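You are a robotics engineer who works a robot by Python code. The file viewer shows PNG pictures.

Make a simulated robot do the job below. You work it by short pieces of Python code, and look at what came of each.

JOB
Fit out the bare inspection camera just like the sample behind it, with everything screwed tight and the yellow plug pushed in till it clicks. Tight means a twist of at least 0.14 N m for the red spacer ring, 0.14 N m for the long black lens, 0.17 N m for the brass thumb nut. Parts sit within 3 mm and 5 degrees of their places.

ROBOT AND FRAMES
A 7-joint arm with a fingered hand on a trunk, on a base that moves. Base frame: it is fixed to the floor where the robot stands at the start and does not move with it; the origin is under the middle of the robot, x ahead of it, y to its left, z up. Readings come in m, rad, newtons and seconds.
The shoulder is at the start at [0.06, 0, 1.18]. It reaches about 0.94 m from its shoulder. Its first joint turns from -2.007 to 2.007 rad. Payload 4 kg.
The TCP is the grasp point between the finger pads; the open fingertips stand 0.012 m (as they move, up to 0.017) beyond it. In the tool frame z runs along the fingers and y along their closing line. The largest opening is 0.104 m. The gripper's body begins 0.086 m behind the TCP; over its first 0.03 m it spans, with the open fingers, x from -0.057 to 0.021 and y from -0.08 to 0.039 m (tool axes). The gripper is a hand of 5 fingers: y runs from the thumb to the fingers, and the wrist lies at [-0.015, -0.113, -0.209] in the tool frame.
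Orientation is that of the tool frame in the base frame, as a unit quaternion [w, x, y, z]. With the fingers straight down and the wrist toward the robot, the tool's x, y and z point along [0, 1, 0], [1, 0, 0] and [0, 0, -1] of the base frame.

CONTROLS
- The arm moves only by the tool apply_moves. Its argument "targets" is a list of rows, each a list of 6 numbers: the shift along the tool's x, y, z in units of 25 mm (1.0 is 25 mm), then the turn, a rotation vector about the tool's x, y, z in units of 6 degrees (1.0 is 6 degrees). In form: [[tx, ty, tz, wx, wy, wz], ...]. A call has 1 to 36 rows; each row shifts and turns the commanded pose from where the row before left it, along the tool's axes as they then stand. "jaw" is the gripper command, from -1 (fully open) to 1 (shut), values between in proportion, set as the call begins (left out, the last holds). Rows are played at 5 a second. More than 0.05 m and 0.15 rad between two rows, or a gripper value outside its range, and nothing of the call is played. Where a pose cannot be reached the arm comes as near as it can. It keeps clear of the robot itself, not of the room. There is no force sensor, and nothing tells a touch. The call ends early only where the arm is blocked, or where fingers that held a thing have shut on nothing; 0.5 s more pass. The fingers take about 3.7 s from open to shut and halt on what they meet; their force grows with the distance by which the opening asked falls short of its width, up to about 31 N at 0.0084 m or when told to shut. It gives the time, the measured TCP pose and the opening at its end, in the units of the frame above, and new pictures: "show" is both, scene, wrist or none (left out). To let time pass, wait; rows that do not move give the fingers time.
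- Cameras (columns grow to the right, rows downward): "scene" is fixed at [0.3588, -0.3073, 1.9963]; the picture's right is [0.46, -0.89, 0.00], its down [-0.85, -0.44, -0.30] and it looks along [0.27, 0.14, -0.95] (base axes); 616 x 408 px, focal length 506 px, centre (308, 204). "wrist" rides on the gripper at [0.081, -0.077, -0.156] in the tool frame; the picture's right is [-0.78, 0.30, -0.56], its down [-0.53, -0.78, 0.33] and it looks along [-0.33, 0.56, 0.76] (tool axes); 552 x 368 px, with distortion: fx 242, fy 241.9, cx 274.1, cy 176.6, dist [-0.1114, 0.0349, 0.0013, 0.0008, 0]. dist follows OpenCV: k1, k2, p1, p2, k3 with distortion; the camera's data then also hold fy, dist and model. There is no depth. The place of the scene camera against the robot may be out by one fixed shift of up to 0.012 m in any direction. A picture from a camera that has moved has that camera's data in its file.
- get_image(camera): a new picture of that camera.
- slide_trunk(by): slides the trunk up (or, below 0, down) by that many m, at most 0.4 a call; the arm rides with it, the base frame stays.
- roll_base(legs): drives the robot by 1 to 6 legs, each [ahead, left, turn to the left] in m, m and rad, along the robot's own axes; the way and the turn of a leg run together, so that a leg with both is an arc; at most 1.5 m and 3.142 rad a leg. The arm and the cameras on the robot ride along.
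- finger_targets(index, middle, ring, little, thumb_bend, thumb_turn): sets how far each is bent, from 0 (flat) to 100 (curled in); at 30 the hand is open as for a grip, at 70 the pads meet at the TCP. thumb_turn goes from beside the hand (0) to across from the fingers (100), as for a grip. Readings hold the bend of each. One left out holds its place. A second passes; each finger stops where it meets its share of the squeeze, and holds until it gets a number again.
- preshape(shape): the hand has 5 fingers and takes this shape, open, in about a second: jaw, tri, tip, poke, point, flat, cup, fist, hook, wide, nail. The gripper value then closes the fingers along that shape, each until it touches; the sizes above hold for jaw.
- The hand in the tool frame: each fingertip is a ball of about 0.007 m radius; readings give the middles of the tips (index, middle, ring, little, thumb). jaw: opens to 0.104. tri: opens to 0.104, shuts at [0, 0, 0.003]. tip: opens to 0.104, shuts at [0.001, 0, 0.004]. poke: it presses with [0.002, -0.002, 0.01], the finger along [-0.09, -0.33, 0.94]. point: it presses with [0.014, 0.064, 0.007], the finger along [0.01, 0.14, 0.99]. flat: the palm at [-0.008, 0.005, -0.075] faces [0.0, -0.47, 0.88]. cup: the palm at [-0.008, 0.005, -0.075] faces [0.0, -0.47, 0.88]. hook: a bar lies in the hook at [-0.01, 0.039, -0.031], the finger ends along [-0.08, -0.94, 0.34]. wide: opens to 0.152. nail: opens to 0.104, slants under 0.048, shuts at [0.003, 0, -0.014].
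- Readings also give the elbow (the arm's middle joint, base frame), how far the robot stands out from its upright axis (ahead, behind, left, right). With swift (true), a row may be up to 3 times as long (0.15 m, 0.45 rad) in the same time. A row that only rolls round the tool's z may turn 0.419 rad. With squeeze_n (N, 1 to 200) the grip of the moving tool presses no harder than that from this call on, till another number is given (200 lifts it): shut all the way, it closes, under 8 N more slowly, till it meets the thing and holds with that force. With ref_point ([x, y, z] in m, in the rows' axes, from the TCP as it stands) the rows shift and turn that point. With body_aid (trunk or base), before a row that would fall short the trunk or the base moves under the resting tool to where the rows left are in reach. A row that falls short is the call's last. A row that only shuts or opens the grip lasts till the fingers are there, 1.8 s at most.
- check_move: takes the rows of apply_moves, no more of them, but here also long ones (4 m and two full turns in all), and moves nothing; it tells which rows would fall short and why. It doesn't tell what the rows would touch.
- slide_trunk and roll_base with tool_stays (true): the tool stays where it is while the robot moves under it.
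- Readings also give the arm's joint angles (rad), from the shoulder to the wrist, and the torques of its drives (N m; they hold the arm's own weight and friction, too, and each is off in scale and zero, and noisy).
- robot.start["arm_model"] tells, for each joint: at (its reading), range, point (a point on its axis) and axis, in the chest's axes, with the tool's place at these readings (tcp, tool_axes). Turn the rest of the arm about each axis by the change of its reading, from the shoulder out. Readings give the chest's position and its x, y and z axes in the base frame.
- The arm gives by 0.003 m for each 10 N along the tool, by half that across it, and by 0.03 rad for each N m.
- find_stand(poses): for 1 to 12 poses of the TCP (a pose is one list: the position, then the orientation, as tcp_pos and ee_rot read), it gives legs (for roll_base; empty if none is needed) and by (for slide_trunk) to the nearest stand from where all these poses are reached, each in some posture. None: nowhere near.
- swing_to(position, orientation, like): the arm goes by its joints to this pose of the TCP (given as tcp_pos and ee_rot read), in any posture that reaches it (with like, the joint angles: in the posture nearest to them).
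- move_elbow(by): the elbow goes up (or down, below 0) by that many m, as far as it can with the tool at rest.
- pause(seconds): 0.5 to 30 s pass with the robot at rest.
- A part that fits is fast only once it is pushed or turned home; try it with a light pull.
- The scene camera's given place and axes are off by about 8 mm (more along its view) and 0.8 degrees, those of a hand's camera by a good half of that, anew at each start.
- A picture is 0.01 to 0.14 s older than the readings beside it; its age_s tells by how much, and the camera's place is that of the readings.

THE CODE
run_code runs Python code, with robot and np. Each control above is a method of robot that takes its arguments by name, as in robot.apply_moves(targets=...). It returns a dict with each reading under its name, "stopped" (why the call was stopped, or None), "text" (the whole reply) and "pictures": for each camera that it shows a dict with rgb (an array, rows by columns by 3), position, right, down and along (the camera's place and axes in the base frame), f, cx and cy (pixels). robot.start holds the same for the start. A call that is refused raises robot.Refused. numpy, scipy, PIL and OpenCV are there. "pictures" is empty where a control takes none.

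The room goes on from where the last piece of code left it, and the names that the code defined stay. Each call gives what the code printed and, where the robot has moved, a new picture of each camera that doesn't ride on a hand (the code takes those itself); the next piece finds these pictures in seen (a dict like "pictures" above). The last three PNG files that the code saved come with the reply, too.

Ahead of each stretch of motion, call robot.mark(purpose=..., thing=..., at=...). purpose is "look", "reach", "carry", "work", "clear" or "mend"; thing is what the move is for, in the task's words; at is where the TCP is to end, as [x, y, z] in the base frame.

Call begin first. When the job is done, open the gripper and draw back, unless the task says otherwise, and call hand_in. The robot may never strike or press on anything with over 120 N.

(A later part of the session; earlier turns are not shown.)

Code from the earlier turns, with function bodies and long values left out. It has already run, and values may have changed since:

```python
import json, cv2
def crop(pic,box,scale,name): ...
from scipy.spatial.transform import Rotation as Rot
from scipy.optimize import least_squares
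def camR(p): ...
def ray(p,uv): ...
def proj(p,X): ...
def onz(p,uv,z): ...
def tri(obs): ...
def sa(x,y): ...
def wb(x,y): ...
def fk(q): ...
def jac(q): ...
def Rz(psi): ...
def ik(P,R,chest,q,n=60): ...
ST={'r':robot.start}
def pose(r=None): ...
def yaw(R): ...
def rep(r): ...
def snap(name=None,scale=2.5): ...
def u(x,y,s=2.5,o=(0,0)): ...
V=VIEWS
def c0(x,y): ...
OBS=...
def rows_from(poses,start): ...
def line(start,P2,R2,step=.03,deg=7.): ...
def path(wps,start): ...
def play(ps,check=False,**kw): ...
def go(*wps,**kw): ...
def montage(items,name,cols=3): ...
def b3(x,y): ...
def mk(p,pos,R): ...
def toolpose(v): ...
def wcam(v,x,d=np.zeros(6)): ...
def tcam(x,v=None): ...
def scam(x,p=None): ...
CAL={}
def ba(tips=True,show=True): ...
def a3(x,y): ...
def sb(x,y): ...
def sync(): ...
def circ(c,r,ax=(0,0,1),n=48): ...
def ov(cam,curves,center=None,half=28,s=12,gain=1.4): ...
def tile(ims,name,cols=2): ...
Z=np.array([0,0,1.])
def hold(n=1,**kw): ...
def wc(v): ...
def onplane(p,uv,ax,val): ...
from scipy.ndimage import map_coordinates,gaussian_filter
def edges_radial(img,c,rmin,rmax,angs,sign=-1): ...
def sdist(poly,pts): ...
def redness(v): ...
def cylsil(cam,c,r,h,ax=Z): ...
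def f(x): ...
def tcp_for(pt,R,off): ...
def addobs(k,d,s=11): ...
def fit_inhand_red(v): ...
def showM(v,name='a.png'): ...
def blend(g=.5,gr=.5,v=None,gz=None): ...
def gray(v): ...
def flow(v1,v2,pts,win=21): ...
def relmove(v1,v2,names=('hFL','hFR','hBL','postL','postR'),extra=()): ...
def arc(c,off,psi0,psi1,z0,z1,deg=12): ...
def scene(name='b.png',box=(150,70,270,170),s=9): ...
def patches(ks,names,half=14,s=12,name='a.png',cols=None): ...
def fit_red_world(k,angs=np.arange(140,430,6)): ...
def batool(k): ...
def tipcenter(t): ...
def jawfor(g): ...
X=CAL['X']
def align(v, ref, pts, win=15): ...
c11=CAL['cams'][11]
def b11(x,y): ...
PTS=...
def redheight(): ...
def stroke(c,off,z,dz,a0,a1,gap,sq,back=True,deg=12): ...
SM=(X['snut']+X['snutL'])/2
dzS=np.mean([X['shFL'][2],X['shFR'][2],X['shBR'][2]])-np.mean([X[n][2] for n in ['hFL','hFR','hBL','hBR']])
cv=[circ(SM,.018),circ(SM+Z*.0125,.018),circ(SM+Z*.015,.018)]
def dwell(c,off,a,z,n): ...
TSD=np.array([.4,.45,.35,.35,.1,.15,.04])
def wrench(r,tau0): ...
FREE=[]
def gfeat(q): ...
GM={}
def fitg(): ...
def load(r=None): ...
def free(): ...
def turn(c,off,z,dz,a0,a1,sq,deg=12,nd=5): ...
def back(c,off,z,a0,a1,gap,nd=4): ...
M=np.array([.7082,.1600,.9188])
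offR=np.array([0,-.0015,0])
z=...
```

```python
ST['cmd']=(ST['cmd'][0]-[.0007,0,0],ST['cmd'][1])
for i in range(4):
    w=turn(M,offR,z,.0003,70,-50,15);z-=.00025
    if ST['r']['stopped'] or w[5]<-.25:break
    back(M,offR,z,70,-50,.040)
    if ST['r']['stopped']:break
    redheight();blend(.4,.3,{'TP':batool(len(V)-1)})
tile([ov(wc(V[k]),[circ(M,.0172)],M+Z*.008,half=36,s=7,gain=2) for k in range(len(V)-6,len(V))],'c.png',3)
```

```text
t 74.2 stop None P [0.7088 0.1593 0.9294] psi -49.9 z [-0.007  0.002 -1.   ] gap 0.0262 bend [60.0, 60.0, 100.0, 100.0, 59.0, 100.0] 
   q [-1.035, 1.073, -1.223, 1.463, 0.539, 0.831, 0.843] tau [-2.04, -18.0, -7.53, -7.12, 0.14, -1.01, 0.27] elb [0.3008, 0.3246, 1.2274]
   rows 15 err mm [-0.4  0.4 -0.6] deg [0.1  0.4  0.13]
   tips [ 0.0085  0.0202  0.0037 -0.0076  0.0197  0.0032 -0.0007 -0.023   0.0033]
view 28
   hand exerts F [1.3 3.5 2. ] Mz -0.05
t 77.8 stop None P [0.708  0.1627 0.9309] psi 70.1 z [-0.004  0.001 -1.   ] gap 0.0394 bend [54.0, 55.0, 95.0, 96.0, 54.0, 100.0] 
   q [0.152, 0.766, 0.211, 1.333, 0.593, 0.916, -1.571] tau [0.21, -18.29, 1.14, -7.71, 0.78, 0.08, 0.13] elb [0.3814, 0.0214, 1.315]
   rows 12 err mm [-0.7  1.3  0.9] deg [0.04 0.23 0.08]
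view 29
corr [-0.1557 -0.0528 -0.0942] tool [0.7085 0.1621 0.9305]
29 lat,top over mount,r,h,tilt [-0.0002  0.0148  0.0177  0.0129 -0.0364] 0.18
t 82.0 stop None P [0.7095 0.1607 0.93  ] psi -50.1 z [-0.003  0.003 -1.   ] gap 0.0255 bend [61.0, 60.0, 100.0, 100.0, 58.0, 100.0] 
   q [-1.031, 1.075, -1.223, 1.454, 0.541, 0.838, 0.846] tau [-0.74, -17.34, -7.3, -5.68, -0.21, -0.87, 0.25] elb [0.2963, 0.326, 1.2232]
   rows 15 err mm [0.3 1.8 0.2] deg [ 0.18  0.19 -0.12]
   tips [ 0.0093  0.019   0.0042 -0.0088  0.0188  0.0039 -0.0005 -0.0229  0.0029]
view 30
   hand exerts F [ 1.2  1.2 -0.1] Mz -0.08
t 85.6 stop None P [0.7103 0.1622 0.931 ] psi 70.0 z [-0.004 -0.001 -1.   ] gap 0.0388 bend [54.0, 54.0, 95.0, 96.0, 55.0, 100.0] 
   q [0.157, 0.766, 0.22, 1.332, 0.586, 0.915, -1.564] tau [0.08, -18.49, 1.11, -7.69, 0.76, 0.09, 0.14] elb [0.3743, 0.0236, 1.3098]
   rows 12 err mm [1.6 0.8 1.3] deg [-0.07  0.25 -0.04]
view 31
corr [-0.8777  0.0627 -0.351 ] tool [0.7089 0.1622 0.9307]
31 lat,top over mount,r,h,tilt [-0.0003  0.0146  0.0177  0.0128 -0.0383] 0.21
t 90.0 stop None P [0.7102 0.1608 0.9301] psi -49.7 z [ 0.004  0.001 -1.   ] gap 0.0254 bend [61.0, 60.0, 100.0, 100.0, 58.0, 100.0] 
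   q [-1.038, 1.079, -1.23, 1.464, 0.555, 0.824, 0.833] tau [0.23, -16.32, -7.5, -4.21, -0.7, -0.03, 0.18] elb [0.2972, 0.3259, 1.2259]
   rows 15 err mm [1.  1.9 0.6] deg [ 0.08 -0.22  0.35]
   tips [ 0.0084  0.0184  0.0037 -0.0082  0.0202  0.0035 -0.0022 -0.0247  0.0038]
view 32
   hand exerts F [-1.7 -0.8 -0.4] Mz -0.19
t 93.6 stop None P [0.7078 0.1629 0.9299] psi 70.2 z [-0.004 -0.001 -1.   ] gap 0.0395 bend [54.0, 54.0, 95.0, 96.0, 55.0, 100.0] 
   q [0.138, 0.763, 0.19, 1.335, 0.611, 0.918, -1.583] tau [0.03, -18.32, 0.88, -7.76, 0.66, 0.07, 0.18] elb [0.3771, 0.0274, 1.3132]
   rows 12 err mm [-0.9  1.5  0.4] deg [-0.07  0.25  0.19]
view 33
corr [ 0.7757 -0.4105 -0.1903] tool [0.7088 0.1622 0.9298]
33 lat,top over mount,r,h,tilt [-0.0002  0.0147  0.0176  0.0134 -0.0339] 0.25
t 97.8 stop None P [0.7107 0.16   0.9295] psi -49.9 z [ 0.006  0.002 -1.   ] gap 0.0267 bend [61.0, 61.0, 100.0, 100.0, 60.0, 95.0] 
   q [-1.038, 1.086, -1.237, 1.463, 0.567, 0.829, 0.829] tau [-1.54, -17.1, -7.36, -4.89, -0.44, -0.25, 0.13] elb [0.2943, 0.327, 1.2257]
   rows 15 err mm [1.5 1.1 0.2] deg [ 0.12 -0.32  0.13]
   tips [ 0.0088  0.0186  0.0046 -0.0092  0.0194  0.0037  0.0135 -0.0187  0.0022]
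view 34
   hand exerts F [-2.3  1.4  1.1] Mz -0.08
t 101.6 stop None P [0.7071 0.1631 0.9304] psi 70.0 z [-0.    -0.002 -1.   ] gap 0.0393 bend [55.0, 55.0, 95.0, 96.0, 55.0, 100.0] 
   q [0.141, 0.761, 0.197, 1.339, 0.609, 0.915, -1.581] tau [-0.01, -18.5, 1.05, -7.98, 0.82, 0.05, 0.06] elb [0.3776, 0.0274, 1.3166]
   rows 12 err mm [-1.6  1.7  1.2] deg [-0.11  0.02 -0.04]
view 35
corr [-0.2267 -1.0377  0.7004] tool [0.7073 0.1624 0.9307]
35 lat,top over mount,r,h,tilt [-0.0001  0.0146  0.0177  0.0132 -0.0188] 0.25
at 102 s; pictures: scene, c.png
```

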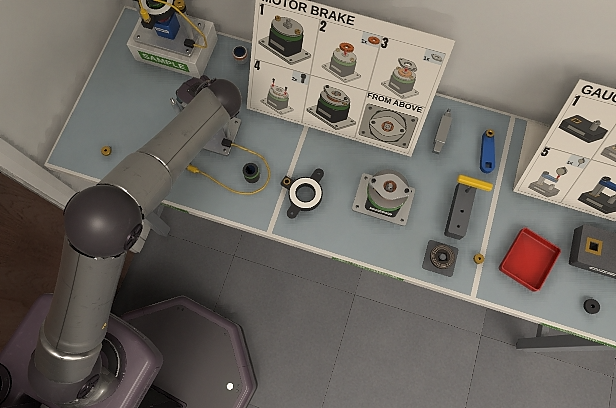

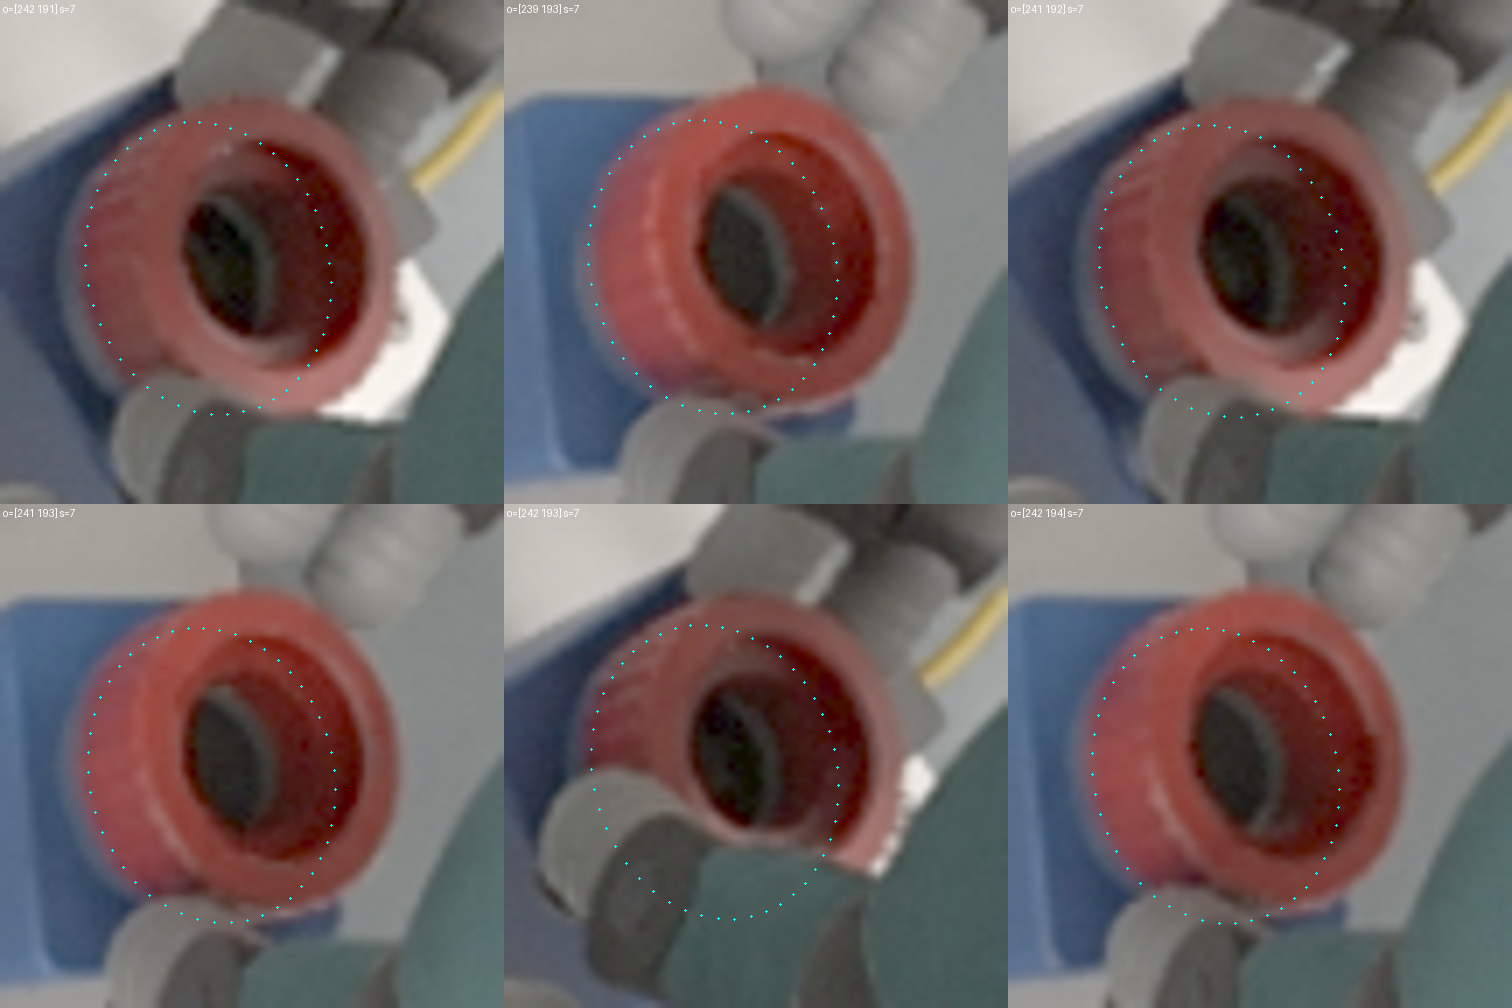

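```python
blend(.4,.0,{'TP':batool(len(V)-1)});z=.930
r=play(dwell(M,offR,70,z,7),jaw=1,squeeze_n=24);snap();load();print(np.array(r['fingertips'])[[0,1,4]].ravel())
k0=len(V)-1
a=70
for da in (10,10):
    r=play(arc(M,offR,a,a-da,z,z,5));a-=da;snap();w=load();print(np.array(r['fingertips'])[[0,1,4]].ravel())
    if w[5]<-.35:break
tile([ov(wc(V[k]),[M],M+Z*.008,half=36,s=7,gain=2) for k in range(k0,len(V))],'c.png',3)
```

```text
t 104.0 stop None P [0.7082 0.1621 0.9294] psi 70.1 z [-0.005  0.005 -1.   ] gap 0.024 bend [62.0, 61.0, 100.0, 100.0, 57.0, 100.0] 
   q [0.145, 0.766, 0.199, 1.335, 0.611, 0.92, -1.583] tau [-0.9, -19.05, 1.42, -8.93, 1.18, -0.6, 0.03] elb [0.3785, 0.0263, 1.3128]
   rows 7 err mm [-0.5  0.7 -0.6] deg [0.29 0.3  0.08]
view 36
   hand exerts F [ 3.7  1.7 -0.1] Mz 0.04
[ 0.0095  0.0178  0.0041 -0.0091  0.019   0.0036  0.0011 -0.0234  0.0028]
t 105.1 stop None P [0.707  0.163  0.9287] psi 60.7 z [-0.003  0.005 -1.   ] gap 0.0238 bend [62.0, 60.0, 100.0, 100.0, 58.0, 100.0] 
   q [0.127, 0.719, 0.178, 1.419, 0.651, 0.789, -1.484] tau [0.85, -18.43, -0.06, -9.7, 0.86, -1.28, 0.11] elb [0.3669, 0.0336, 1.326]
   rows 2 err mm [-2.   1.7 -1.3] deg [0.28 0.16 0.68]
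view 37
   hand exerts F [ 5.3 -0.6 -0.4] Mz -0.15
[ 0.0101  0.0177  0.0028 -0.009   0.02    0.0046 -0.0021 -0.0229  0.0035]
t 105.8 stop None P [0.7075 0.1629 0.9284] psi 50.8 z [-0.01   0.008 -1.   ] gap 0.0232 bend [62.0, 60.0, 100.0, 100.0, 58.0, 100.0] 
   q [0.094, 0.679, 0.145, 1.485, 0.681, 0.672, -1.36] tau [0.59, -18.1, -0.49, -9.28, 0.92, -1.6, 0.27] elb [0.3571, 0.0424, 1.3329]
   rows 2 err mm [-1.7  1.8 -1.6] deg [0.45 0.57 0.85]
view 38
   hand exerts F [ 5.5 -0.1 -0.9] Mz -0.36
[ 0.0103  0.018   0.0034 -0.01    0.0201  0.0037 -0.0039 -0.0233  0.0026]
at 106 s; pictures: scene, c.png
```

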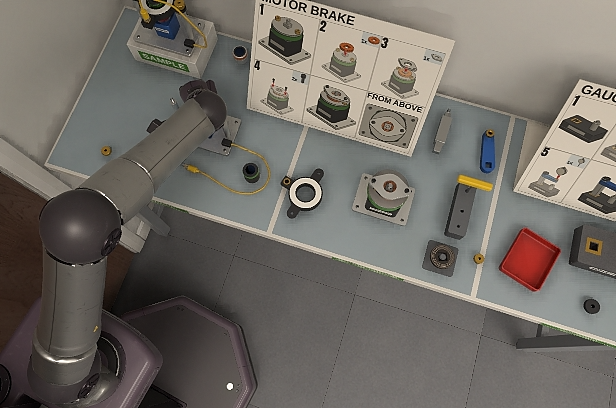

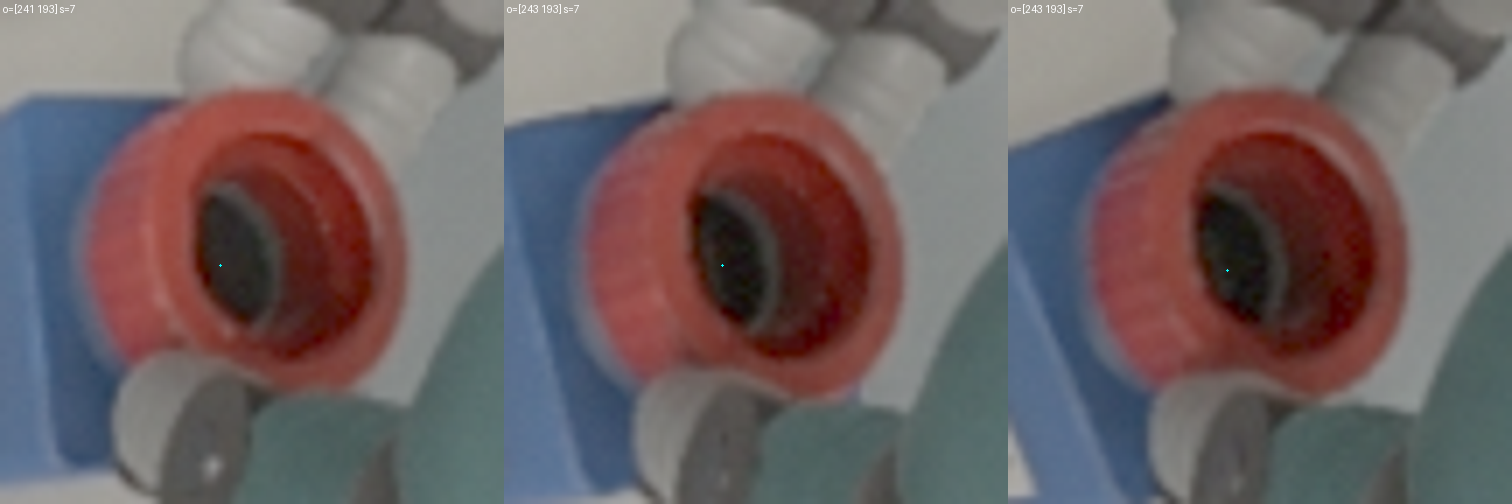

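```python
robot.mark(purpose='clear',thing='red spacer ring',at=[.708,.160,1.0])
L=X['lens'].copy();print(L)
P0=ST['cmd'][0]
ps=dwell(M,offR,50,z+.0002,4);ps+=path([([P0[0],P0[1],.975],50,.023),([.704,.15,1.003],50)],ps[-1])
play(ps,jaw=jawfor(.046));snap('c.png')
robot.mark(purpose='reach',thing='long black lens',at=[float(L[0]),float(L[1]),.887])
go(([.675,.07,1.005],50,.03),([.66,.015,.975],50,.03),(tcp_for([L[0],L[1],.935],50,offR),50,.022),jaw=jawfor(.056))
snap('a.png');free()
cv=[circ(L,.0175),circ(L-Z*.004,.0195),circ(L-Z*.045,.019)]
tile([ov(wc(V[k]),cv,half=45,s=7,gain=2) for k in (len(V)-1,3,2)],'b.png')
```

```text
[0.6547 0.0018 0.9   ]
t 108.6 stop None P [0.7017 0.1495 1.0025] psi 50.0 z [-0.006  0.006 -1.   ] gap 0.0461 bend [52.0, 52.0, 95.0, 97.0, 51.0, 100.0] 
   q [0.072, 0.552, 0.075, 1.447, 0.644, 0.819, -1.257] tau [-0.15, -15.94, -0.03, -8.57, 0.55, -0.16, 0.17] elb [0.3217, 0.0474, 1.3585]
   rows 8 err mm [-2.3 -0.5 -0.5] deg [0.37 0.35 0.01]
view 39
t 110.7 stop None P [0.6551 0.0027 0.9347] psi 50.0 z [-0.007  0.009 -1.   ] gap 0.0538 bend [48.0, 49.0, 95.0, 97.0, 51.0, 100.0] 
   q [0.408, 0.602, 0.108, 1.599, 0.756, 0.848, -1.682] tau [-0.69, -16.62, 0.27, -6.79, 0.72, 0.03, 0.1] elb [0.3194, -0.0207, 1.3477]
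   rows 8 err mm [-0.6 -0.3 -0.3] deg [0.52 0.42 0.01]
view 40
at 111 s; pictures: scene, c.png, a.png, b.png
```

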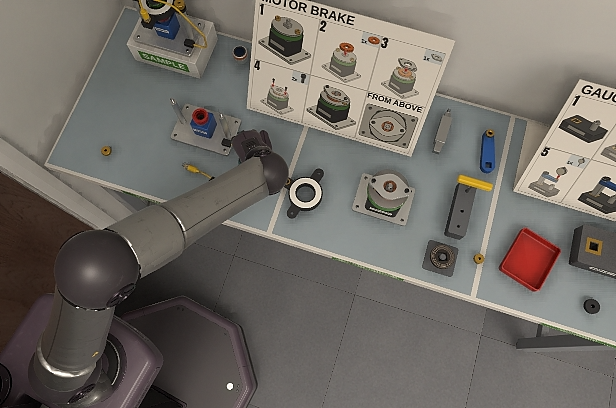

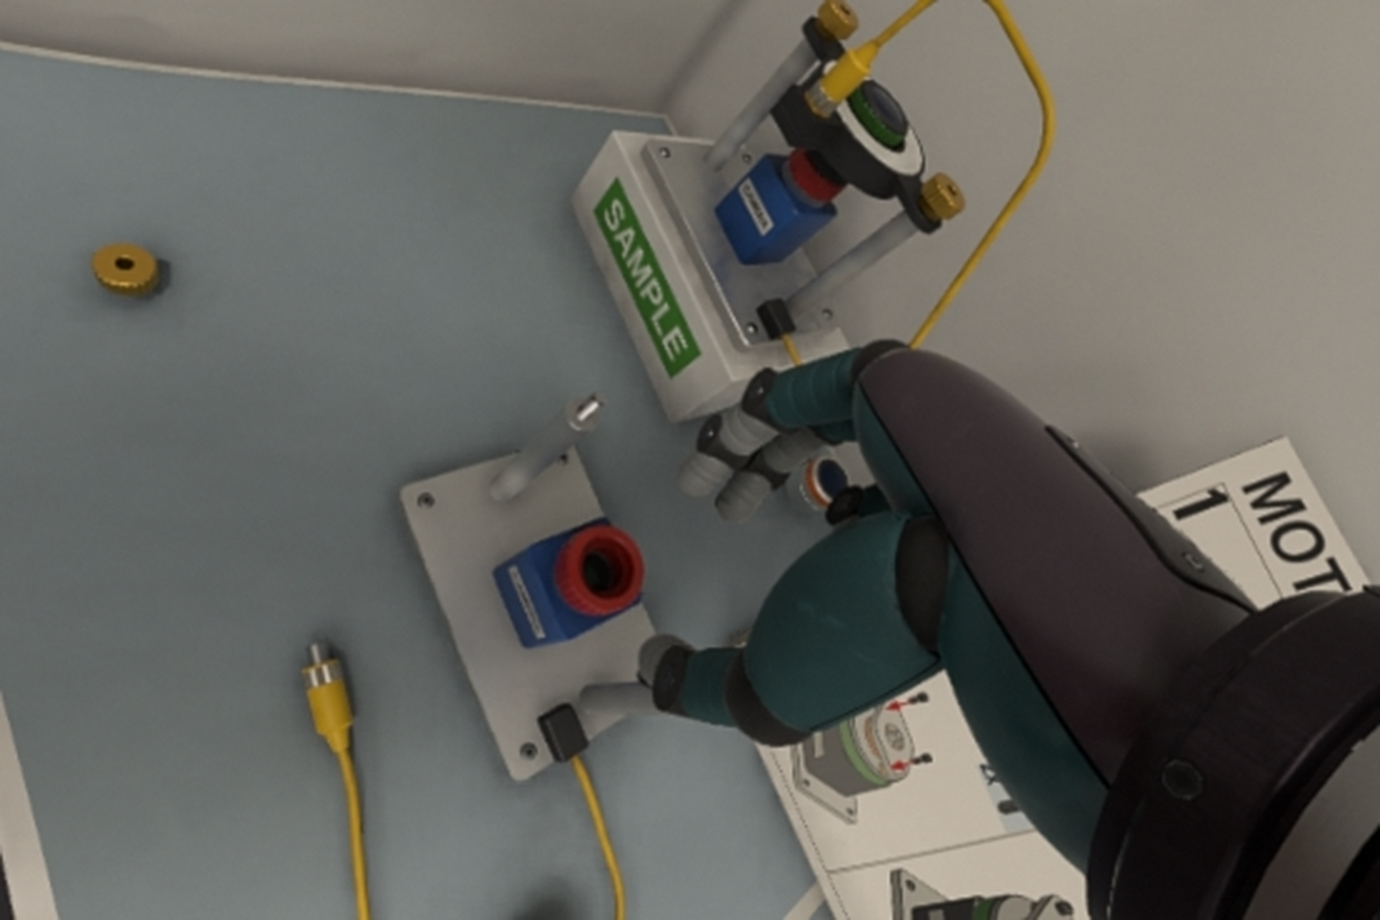

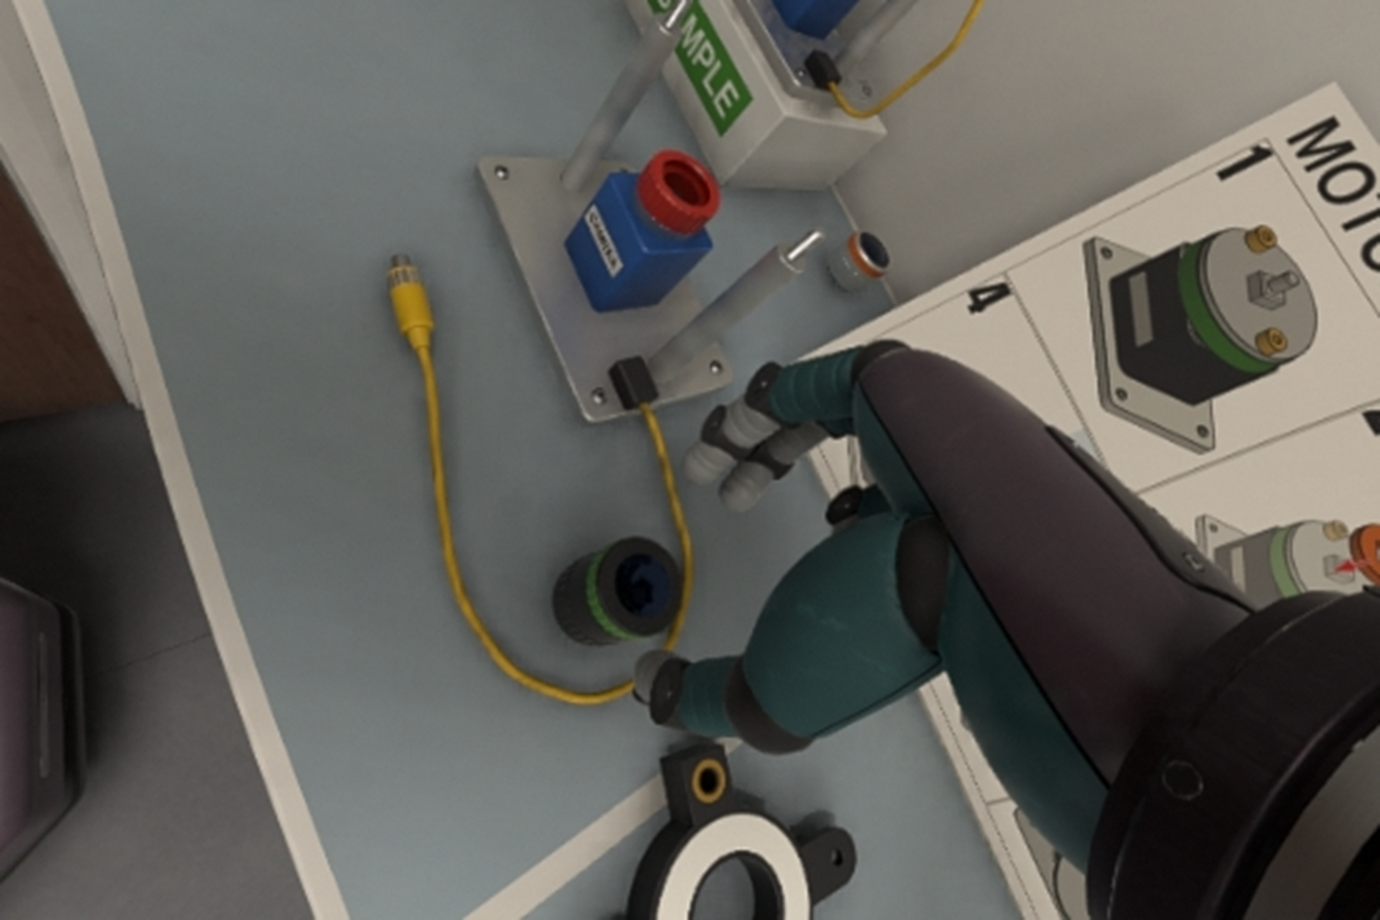

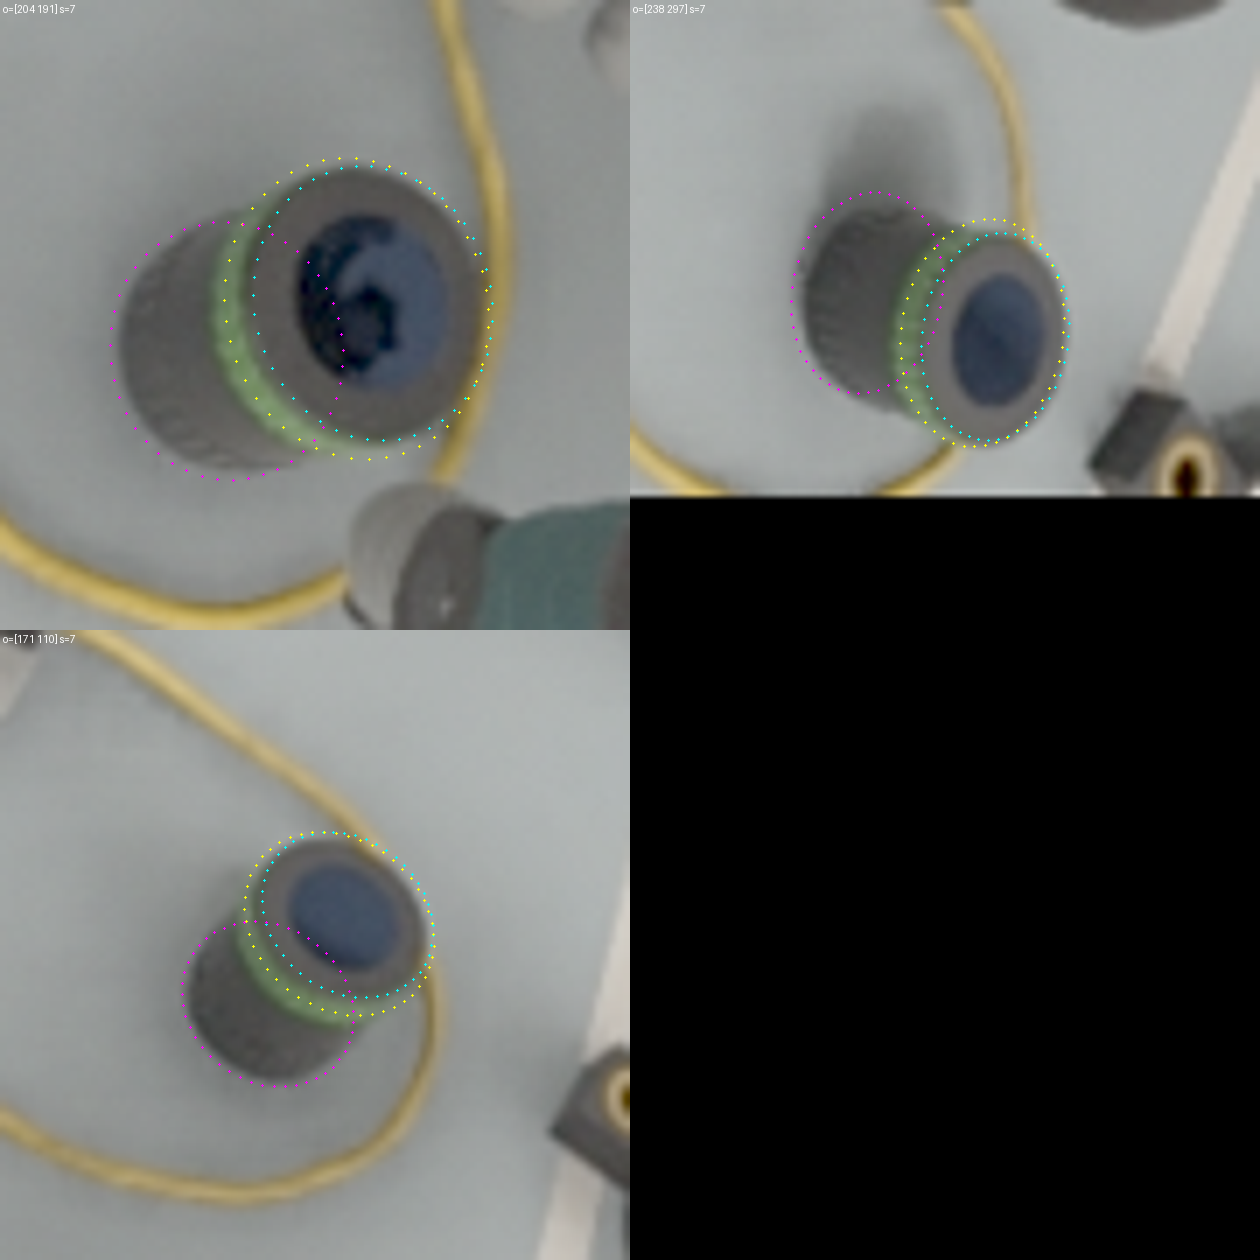

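```python
blend(.5,.7,V[-1])
go((tcp_for([L[0],L[1],.888],50,offR),50,.016));snap()
r=play(dwell(L,offR,50,.8879,7),jaw=1,squeeze_n=15);snap();load();print(np.array(r['fingertips'])[[0,1,4]].ravel(),tipcenter(r['fingertips']))
cv=[circ(L-Z*.001,.0178),circ(L-Z*.045,.018)]
tile([ov(wc(V[k]),cv,half=55,s=6,gain=2) for k in (len(V)-2,len(V)-1)],'b.png')
patches([39,40],['hFL','hFR','hBR','shdL','shdR','sock','earB','nut'],half=16,s=11,cols=4)
```

```text
t 111.8 stop None P [0.6561 0.002  0.889 ] psi 50.1 z [ 0.007 -0.005 -1.   ] gap 0.0538 bend [48.0, 49.0, 95.0, 97.0, 51.0, 100.0] 
   q [0.407, 0.677, 0.11, 1.63, 0.82, 0.756, -1.798] tau [0.15, -16.73, 0.66, -6.45, 0.68, 0.11, 0.1] elb [0.341, -0.0261, 1.331]
   rows 3 err mm [ 0.4 -1.   1. ] deg [-0.26 -0.39  0.12]
view 41
t 114.7 stop None P [0.656  0.002  0.8887] psi 50.1 z [ 0.007 -0.005 -1.   ] gap 0.0283 bend [60.0, 60.0, 100.0, 100.0, 57.0, 100.0] 
   q [0.408, 0.677, 0.112, 1.632, 0.822, 0.756, -1.798] tau [-0.35, -16.79, 0.53, -6.83, 0.72, 0.19, 0.13] elb [0.341, -0.0261, 1.331]
   rows 7 err mm [ 0.3 -1.   0.8] deg [-0.26 -0.39  0.12]
view 42
   hand exerts F [ 0.7  0.2 -0.1] Mz 0.01
[ 0.0081  0.0199  0.0038 -0.0089  0.0202  0.0043  0.     -0.0233  0.0033] (array([-0.0008, -0.0008]), np.float64(0.02251645028558243))
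at 115 s; pictures: scene, b.png, a.png
```

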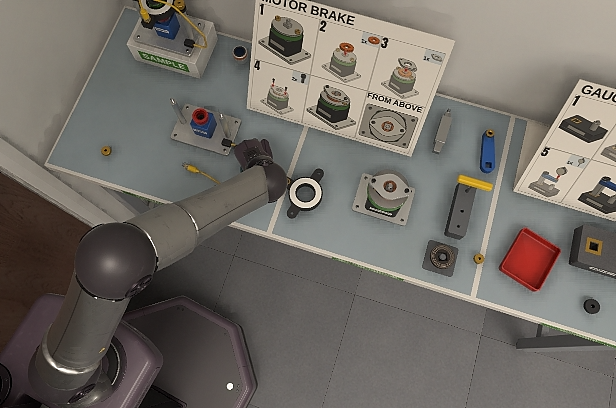

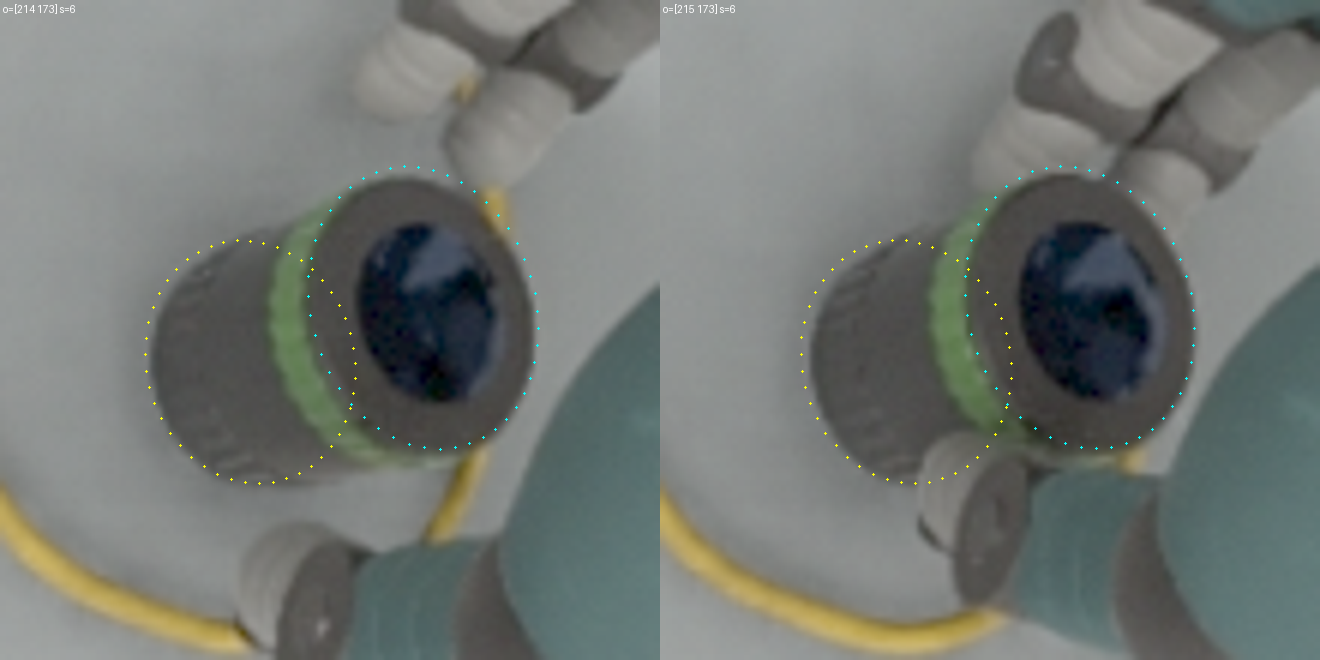

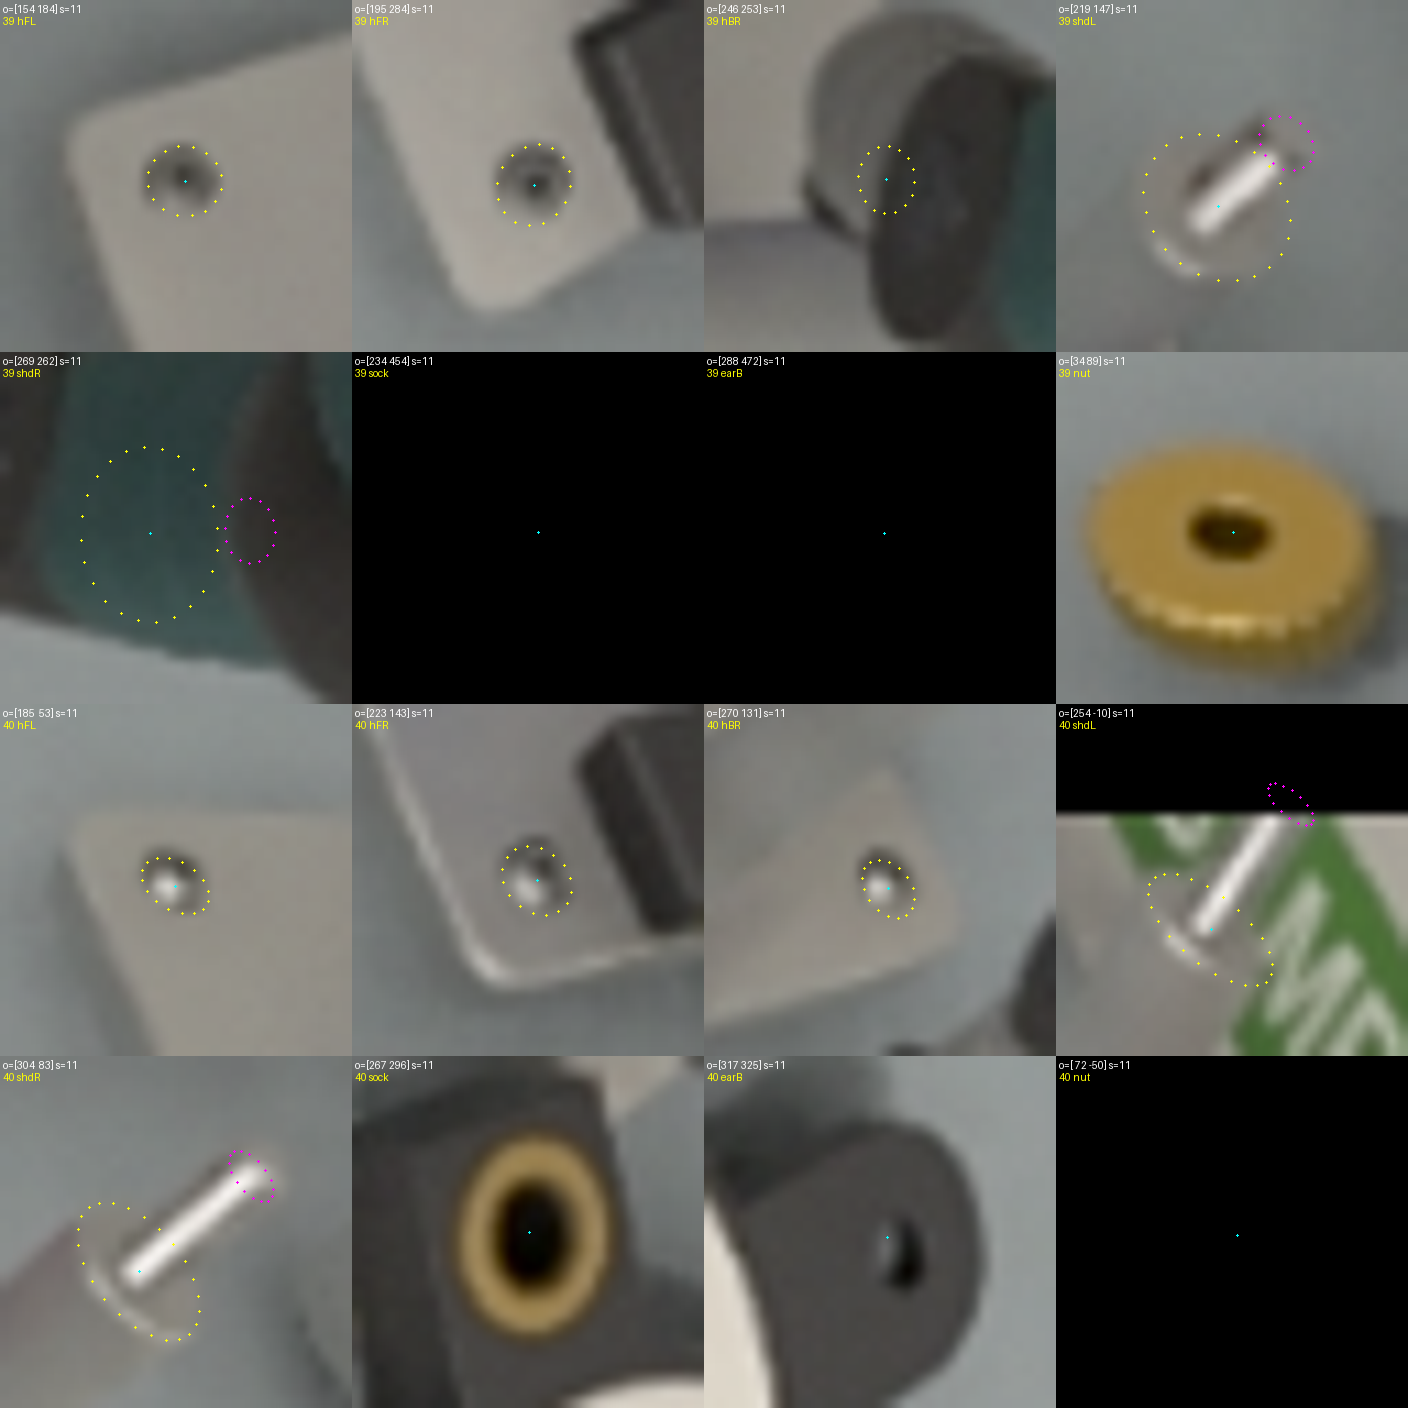

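```python
addobs(39,{'hFL':(-3,-1),'hFR':(-1,-1),'shdL':(-3,-4),'nut':(-4,1)});addobs(40,{'hFL':(-3,-4),'hFR':(-4,-6),'hBR':(-3,-5),'shdL':(-1,0),'shdR':(-1,3),'sock':(3,3),'earB':(10,17)})
ba(show=False);X=CAL['X']
for n in ['mount','shdL','shdR','ring','sock','earF','earB','nut']: print(n,X[n])
for k in (39,40): fit_red_world(k,np.arange(0,360,6))
blend(.3,.3,V[-1])
offL=np.array([-.0005,-.001,0])
T=tcp_for([M[0],M[1],.982],115,offL)
robot.mark(purpose='carry',thing='long black lens',at=[float(T[0]),float(T[1]),.97])
go(([.656,.003,.935],52,.024),([.665,.04,1.0],70,.03,8),([.69,.12,1.025],100,.03,8),([T[0],T[1],1.015],115,.025,8),(T,115,.012))
snap('a.png');load();print(np.array(ST['r']['fingertips'])[[0,1,4]].ravel(),tipcenter(ST['r']['fingertips']))
patches([len(V)-1],['hFL','hFR','hBR','hBL','shdL','shdR'],half=20,s=10,cols=3,name='b.png')
```

```text
wrist [ 0.004   0.0004  0.0005 -0.0019  0.0093  0.    ] sd [0.0004 0.0004 0.0009 0.0011 0.0012 0.0011] 
scene [-0.0095  0.0081 -0.0085 -0.0104  0.0087 -0.0017] cost 69.73616892252329 386
tips [[ 0.1682  0.2407]
 [-0.1134  0.3199]]
mount [0.7071 0.16   0.9189]
shdL [0.6982 0.217  0.9629]
shdR [0.7176 0.1032 0.9625]
ring [ 0.6725 -0.1309  0.8668]
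sock [ 0.6771 -0.0794  0.8689]
earF [ 0.6138 -0.1255  0.87  ]
earB [ 0.7309 -0.1367  0.8673]
nut [0.5466 0.3413 0.8652]
39 lat,top over mount,r,h,tilt [0.0003 0.0141 0.0177 0.0128 0.0304] 0.15
40 lat,top over mount,r,h,tilt [0.     0.0165 0.0176 0.0151 0.0258] 0.93
t 118.0 stop None P [0.709  0.1636 0.9809] psi 115.2 z [ 0.    -0.002 -1.   ] gap 0.0273 bend [60.0, 60.0, 100.0, 100.0, 58.0, 100.0] 
   q [0.101, 0.963, 0.274, 0.822, 0.375, 1.611, -1.953] tau [0.05, -22.43, 1.19, -7.77, 0.94, 0.29, 0.03] elb [0.426, 0.0324, 1.2602]
   rows 14 err mm [ 1.7  2.9 -1.1] deg [-0.11 -0.02  0.18]
view 43
   hand exerts F [ 0.6 -0.3  1.5] Mz 0.10
[ 0.0081  0.0199  0.0038 -0.0089  0.0202  0.0043 -0.0008 -0.0229  0.0029] (array([-0.0008, -0.0006]), np.float64(0.022317913361175466))
at 118 s; pictures: scene, a.png, b.png
```

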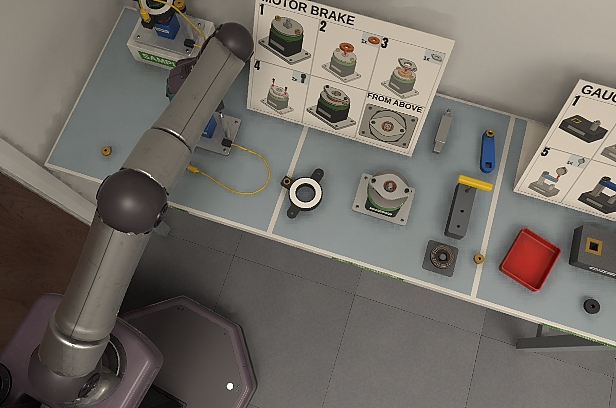

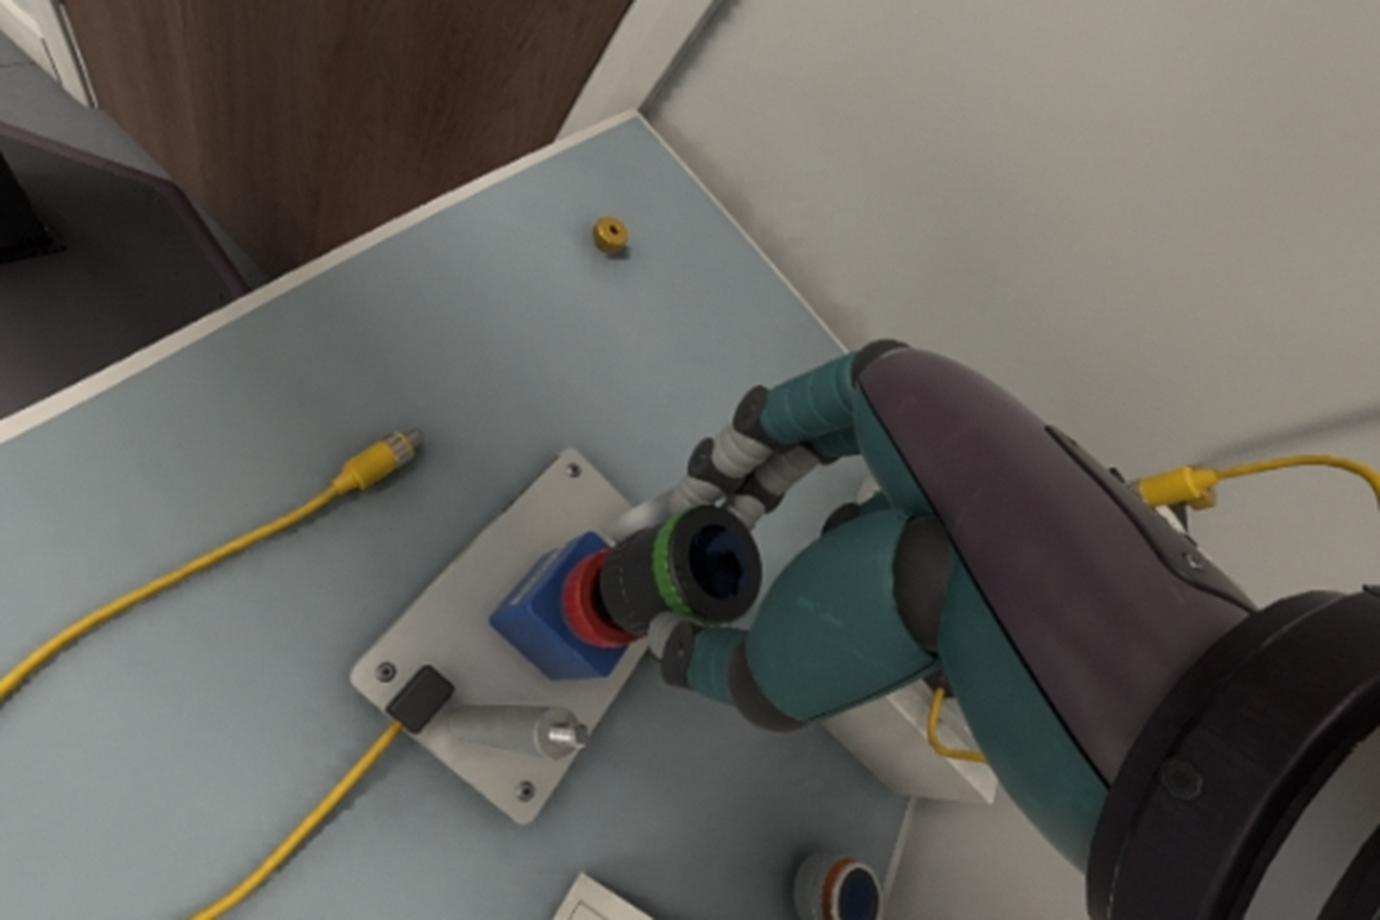

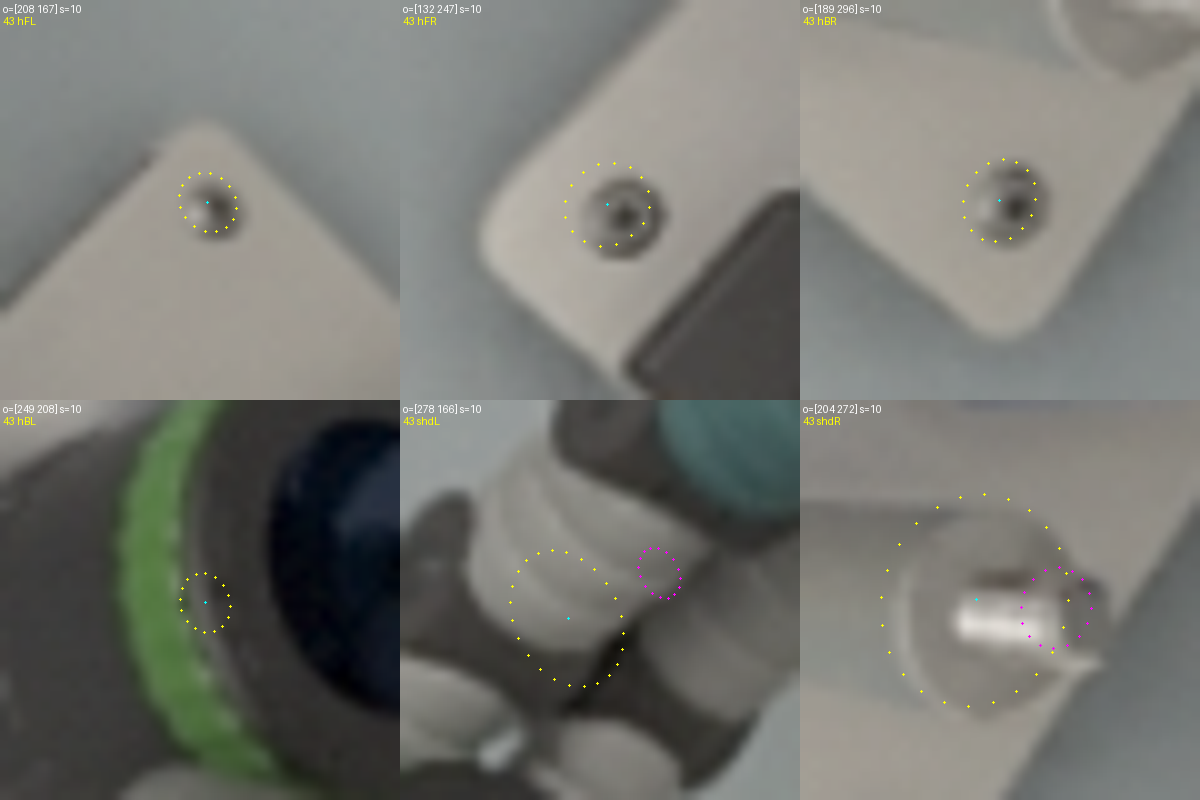

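```python
addobs(43,{'hFL':(6,9),'hFR':(13,12),'hBR':(11,5),'shdR':(17,13)},10);OBS['nut'][43]=u(613.5,229.5);OBS['boardL'][43]=u(582,872)
ba(show=False);X=CAL['X']
for n in ['mount','shdL','shdR','nut']: print(n,X[n])
P,R=batool(43);print(P,R[:,2],yaw(R))
def greenness(v):
    a=v['rgb'].astype(float);return a[...,1]-(a[...,0]+a[...,2])/2
def lens_model(c,ax):
    ax=np.array(ax,float);ax/=np.linalg.norm(ax)
    return [circ(c+ax*.0132,.0176,ax),circ(c-ax*.0295,.0178,ax),circ(c+ax*.0025,.0185,ax)]
c=P+R@[-.0008,-.0007,.004];print('grip centre',c)
cam=CAL['cams'][43];Mx=X['mount']
tile([ov(cam,lens_model(c,-R[:,2])+[circ(Mx+Z*.014,.0127),circ(Mx+Z*.0007,.0178)],half=50,s=12,gain=2)],'a.png')
print(flow(V[42],V[43],[(268,212),(266,238),(283,204)],13))
```

```text
wrist [ 0.0041  0.0005  0.0005 -0.0022  0.0093 -0.0002] sd [0.0003 0.0003 0.0009 0.001  0.0011 0.0011] 
scene [-0.0096  0.0081 -0.0089 -0.0103  0.0083 -0.0014] cost 76.27142480312236 404
tips [[ 0.2507  0.4394]
 [-0.0316  0.5185]]
mount [0.7072 0.1602 0.9189]
shdL [0.6983 0.2172 0.9629]
shdR [0.7179 0.1033 0.9624]
nut [0.5467 0.3416 0.8649]
[0.7075 0.1635 0.9811] [ 0.0007 -0.001  -1.    ] 115.11924244057269
grip centre [0.7085 0.1632 0.9771]
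[[  1.4233   0.1691]
 [ 32.5011 138.8832]
 [  0.6305   0.6144]]
at 118 s; pictures: a.png
```

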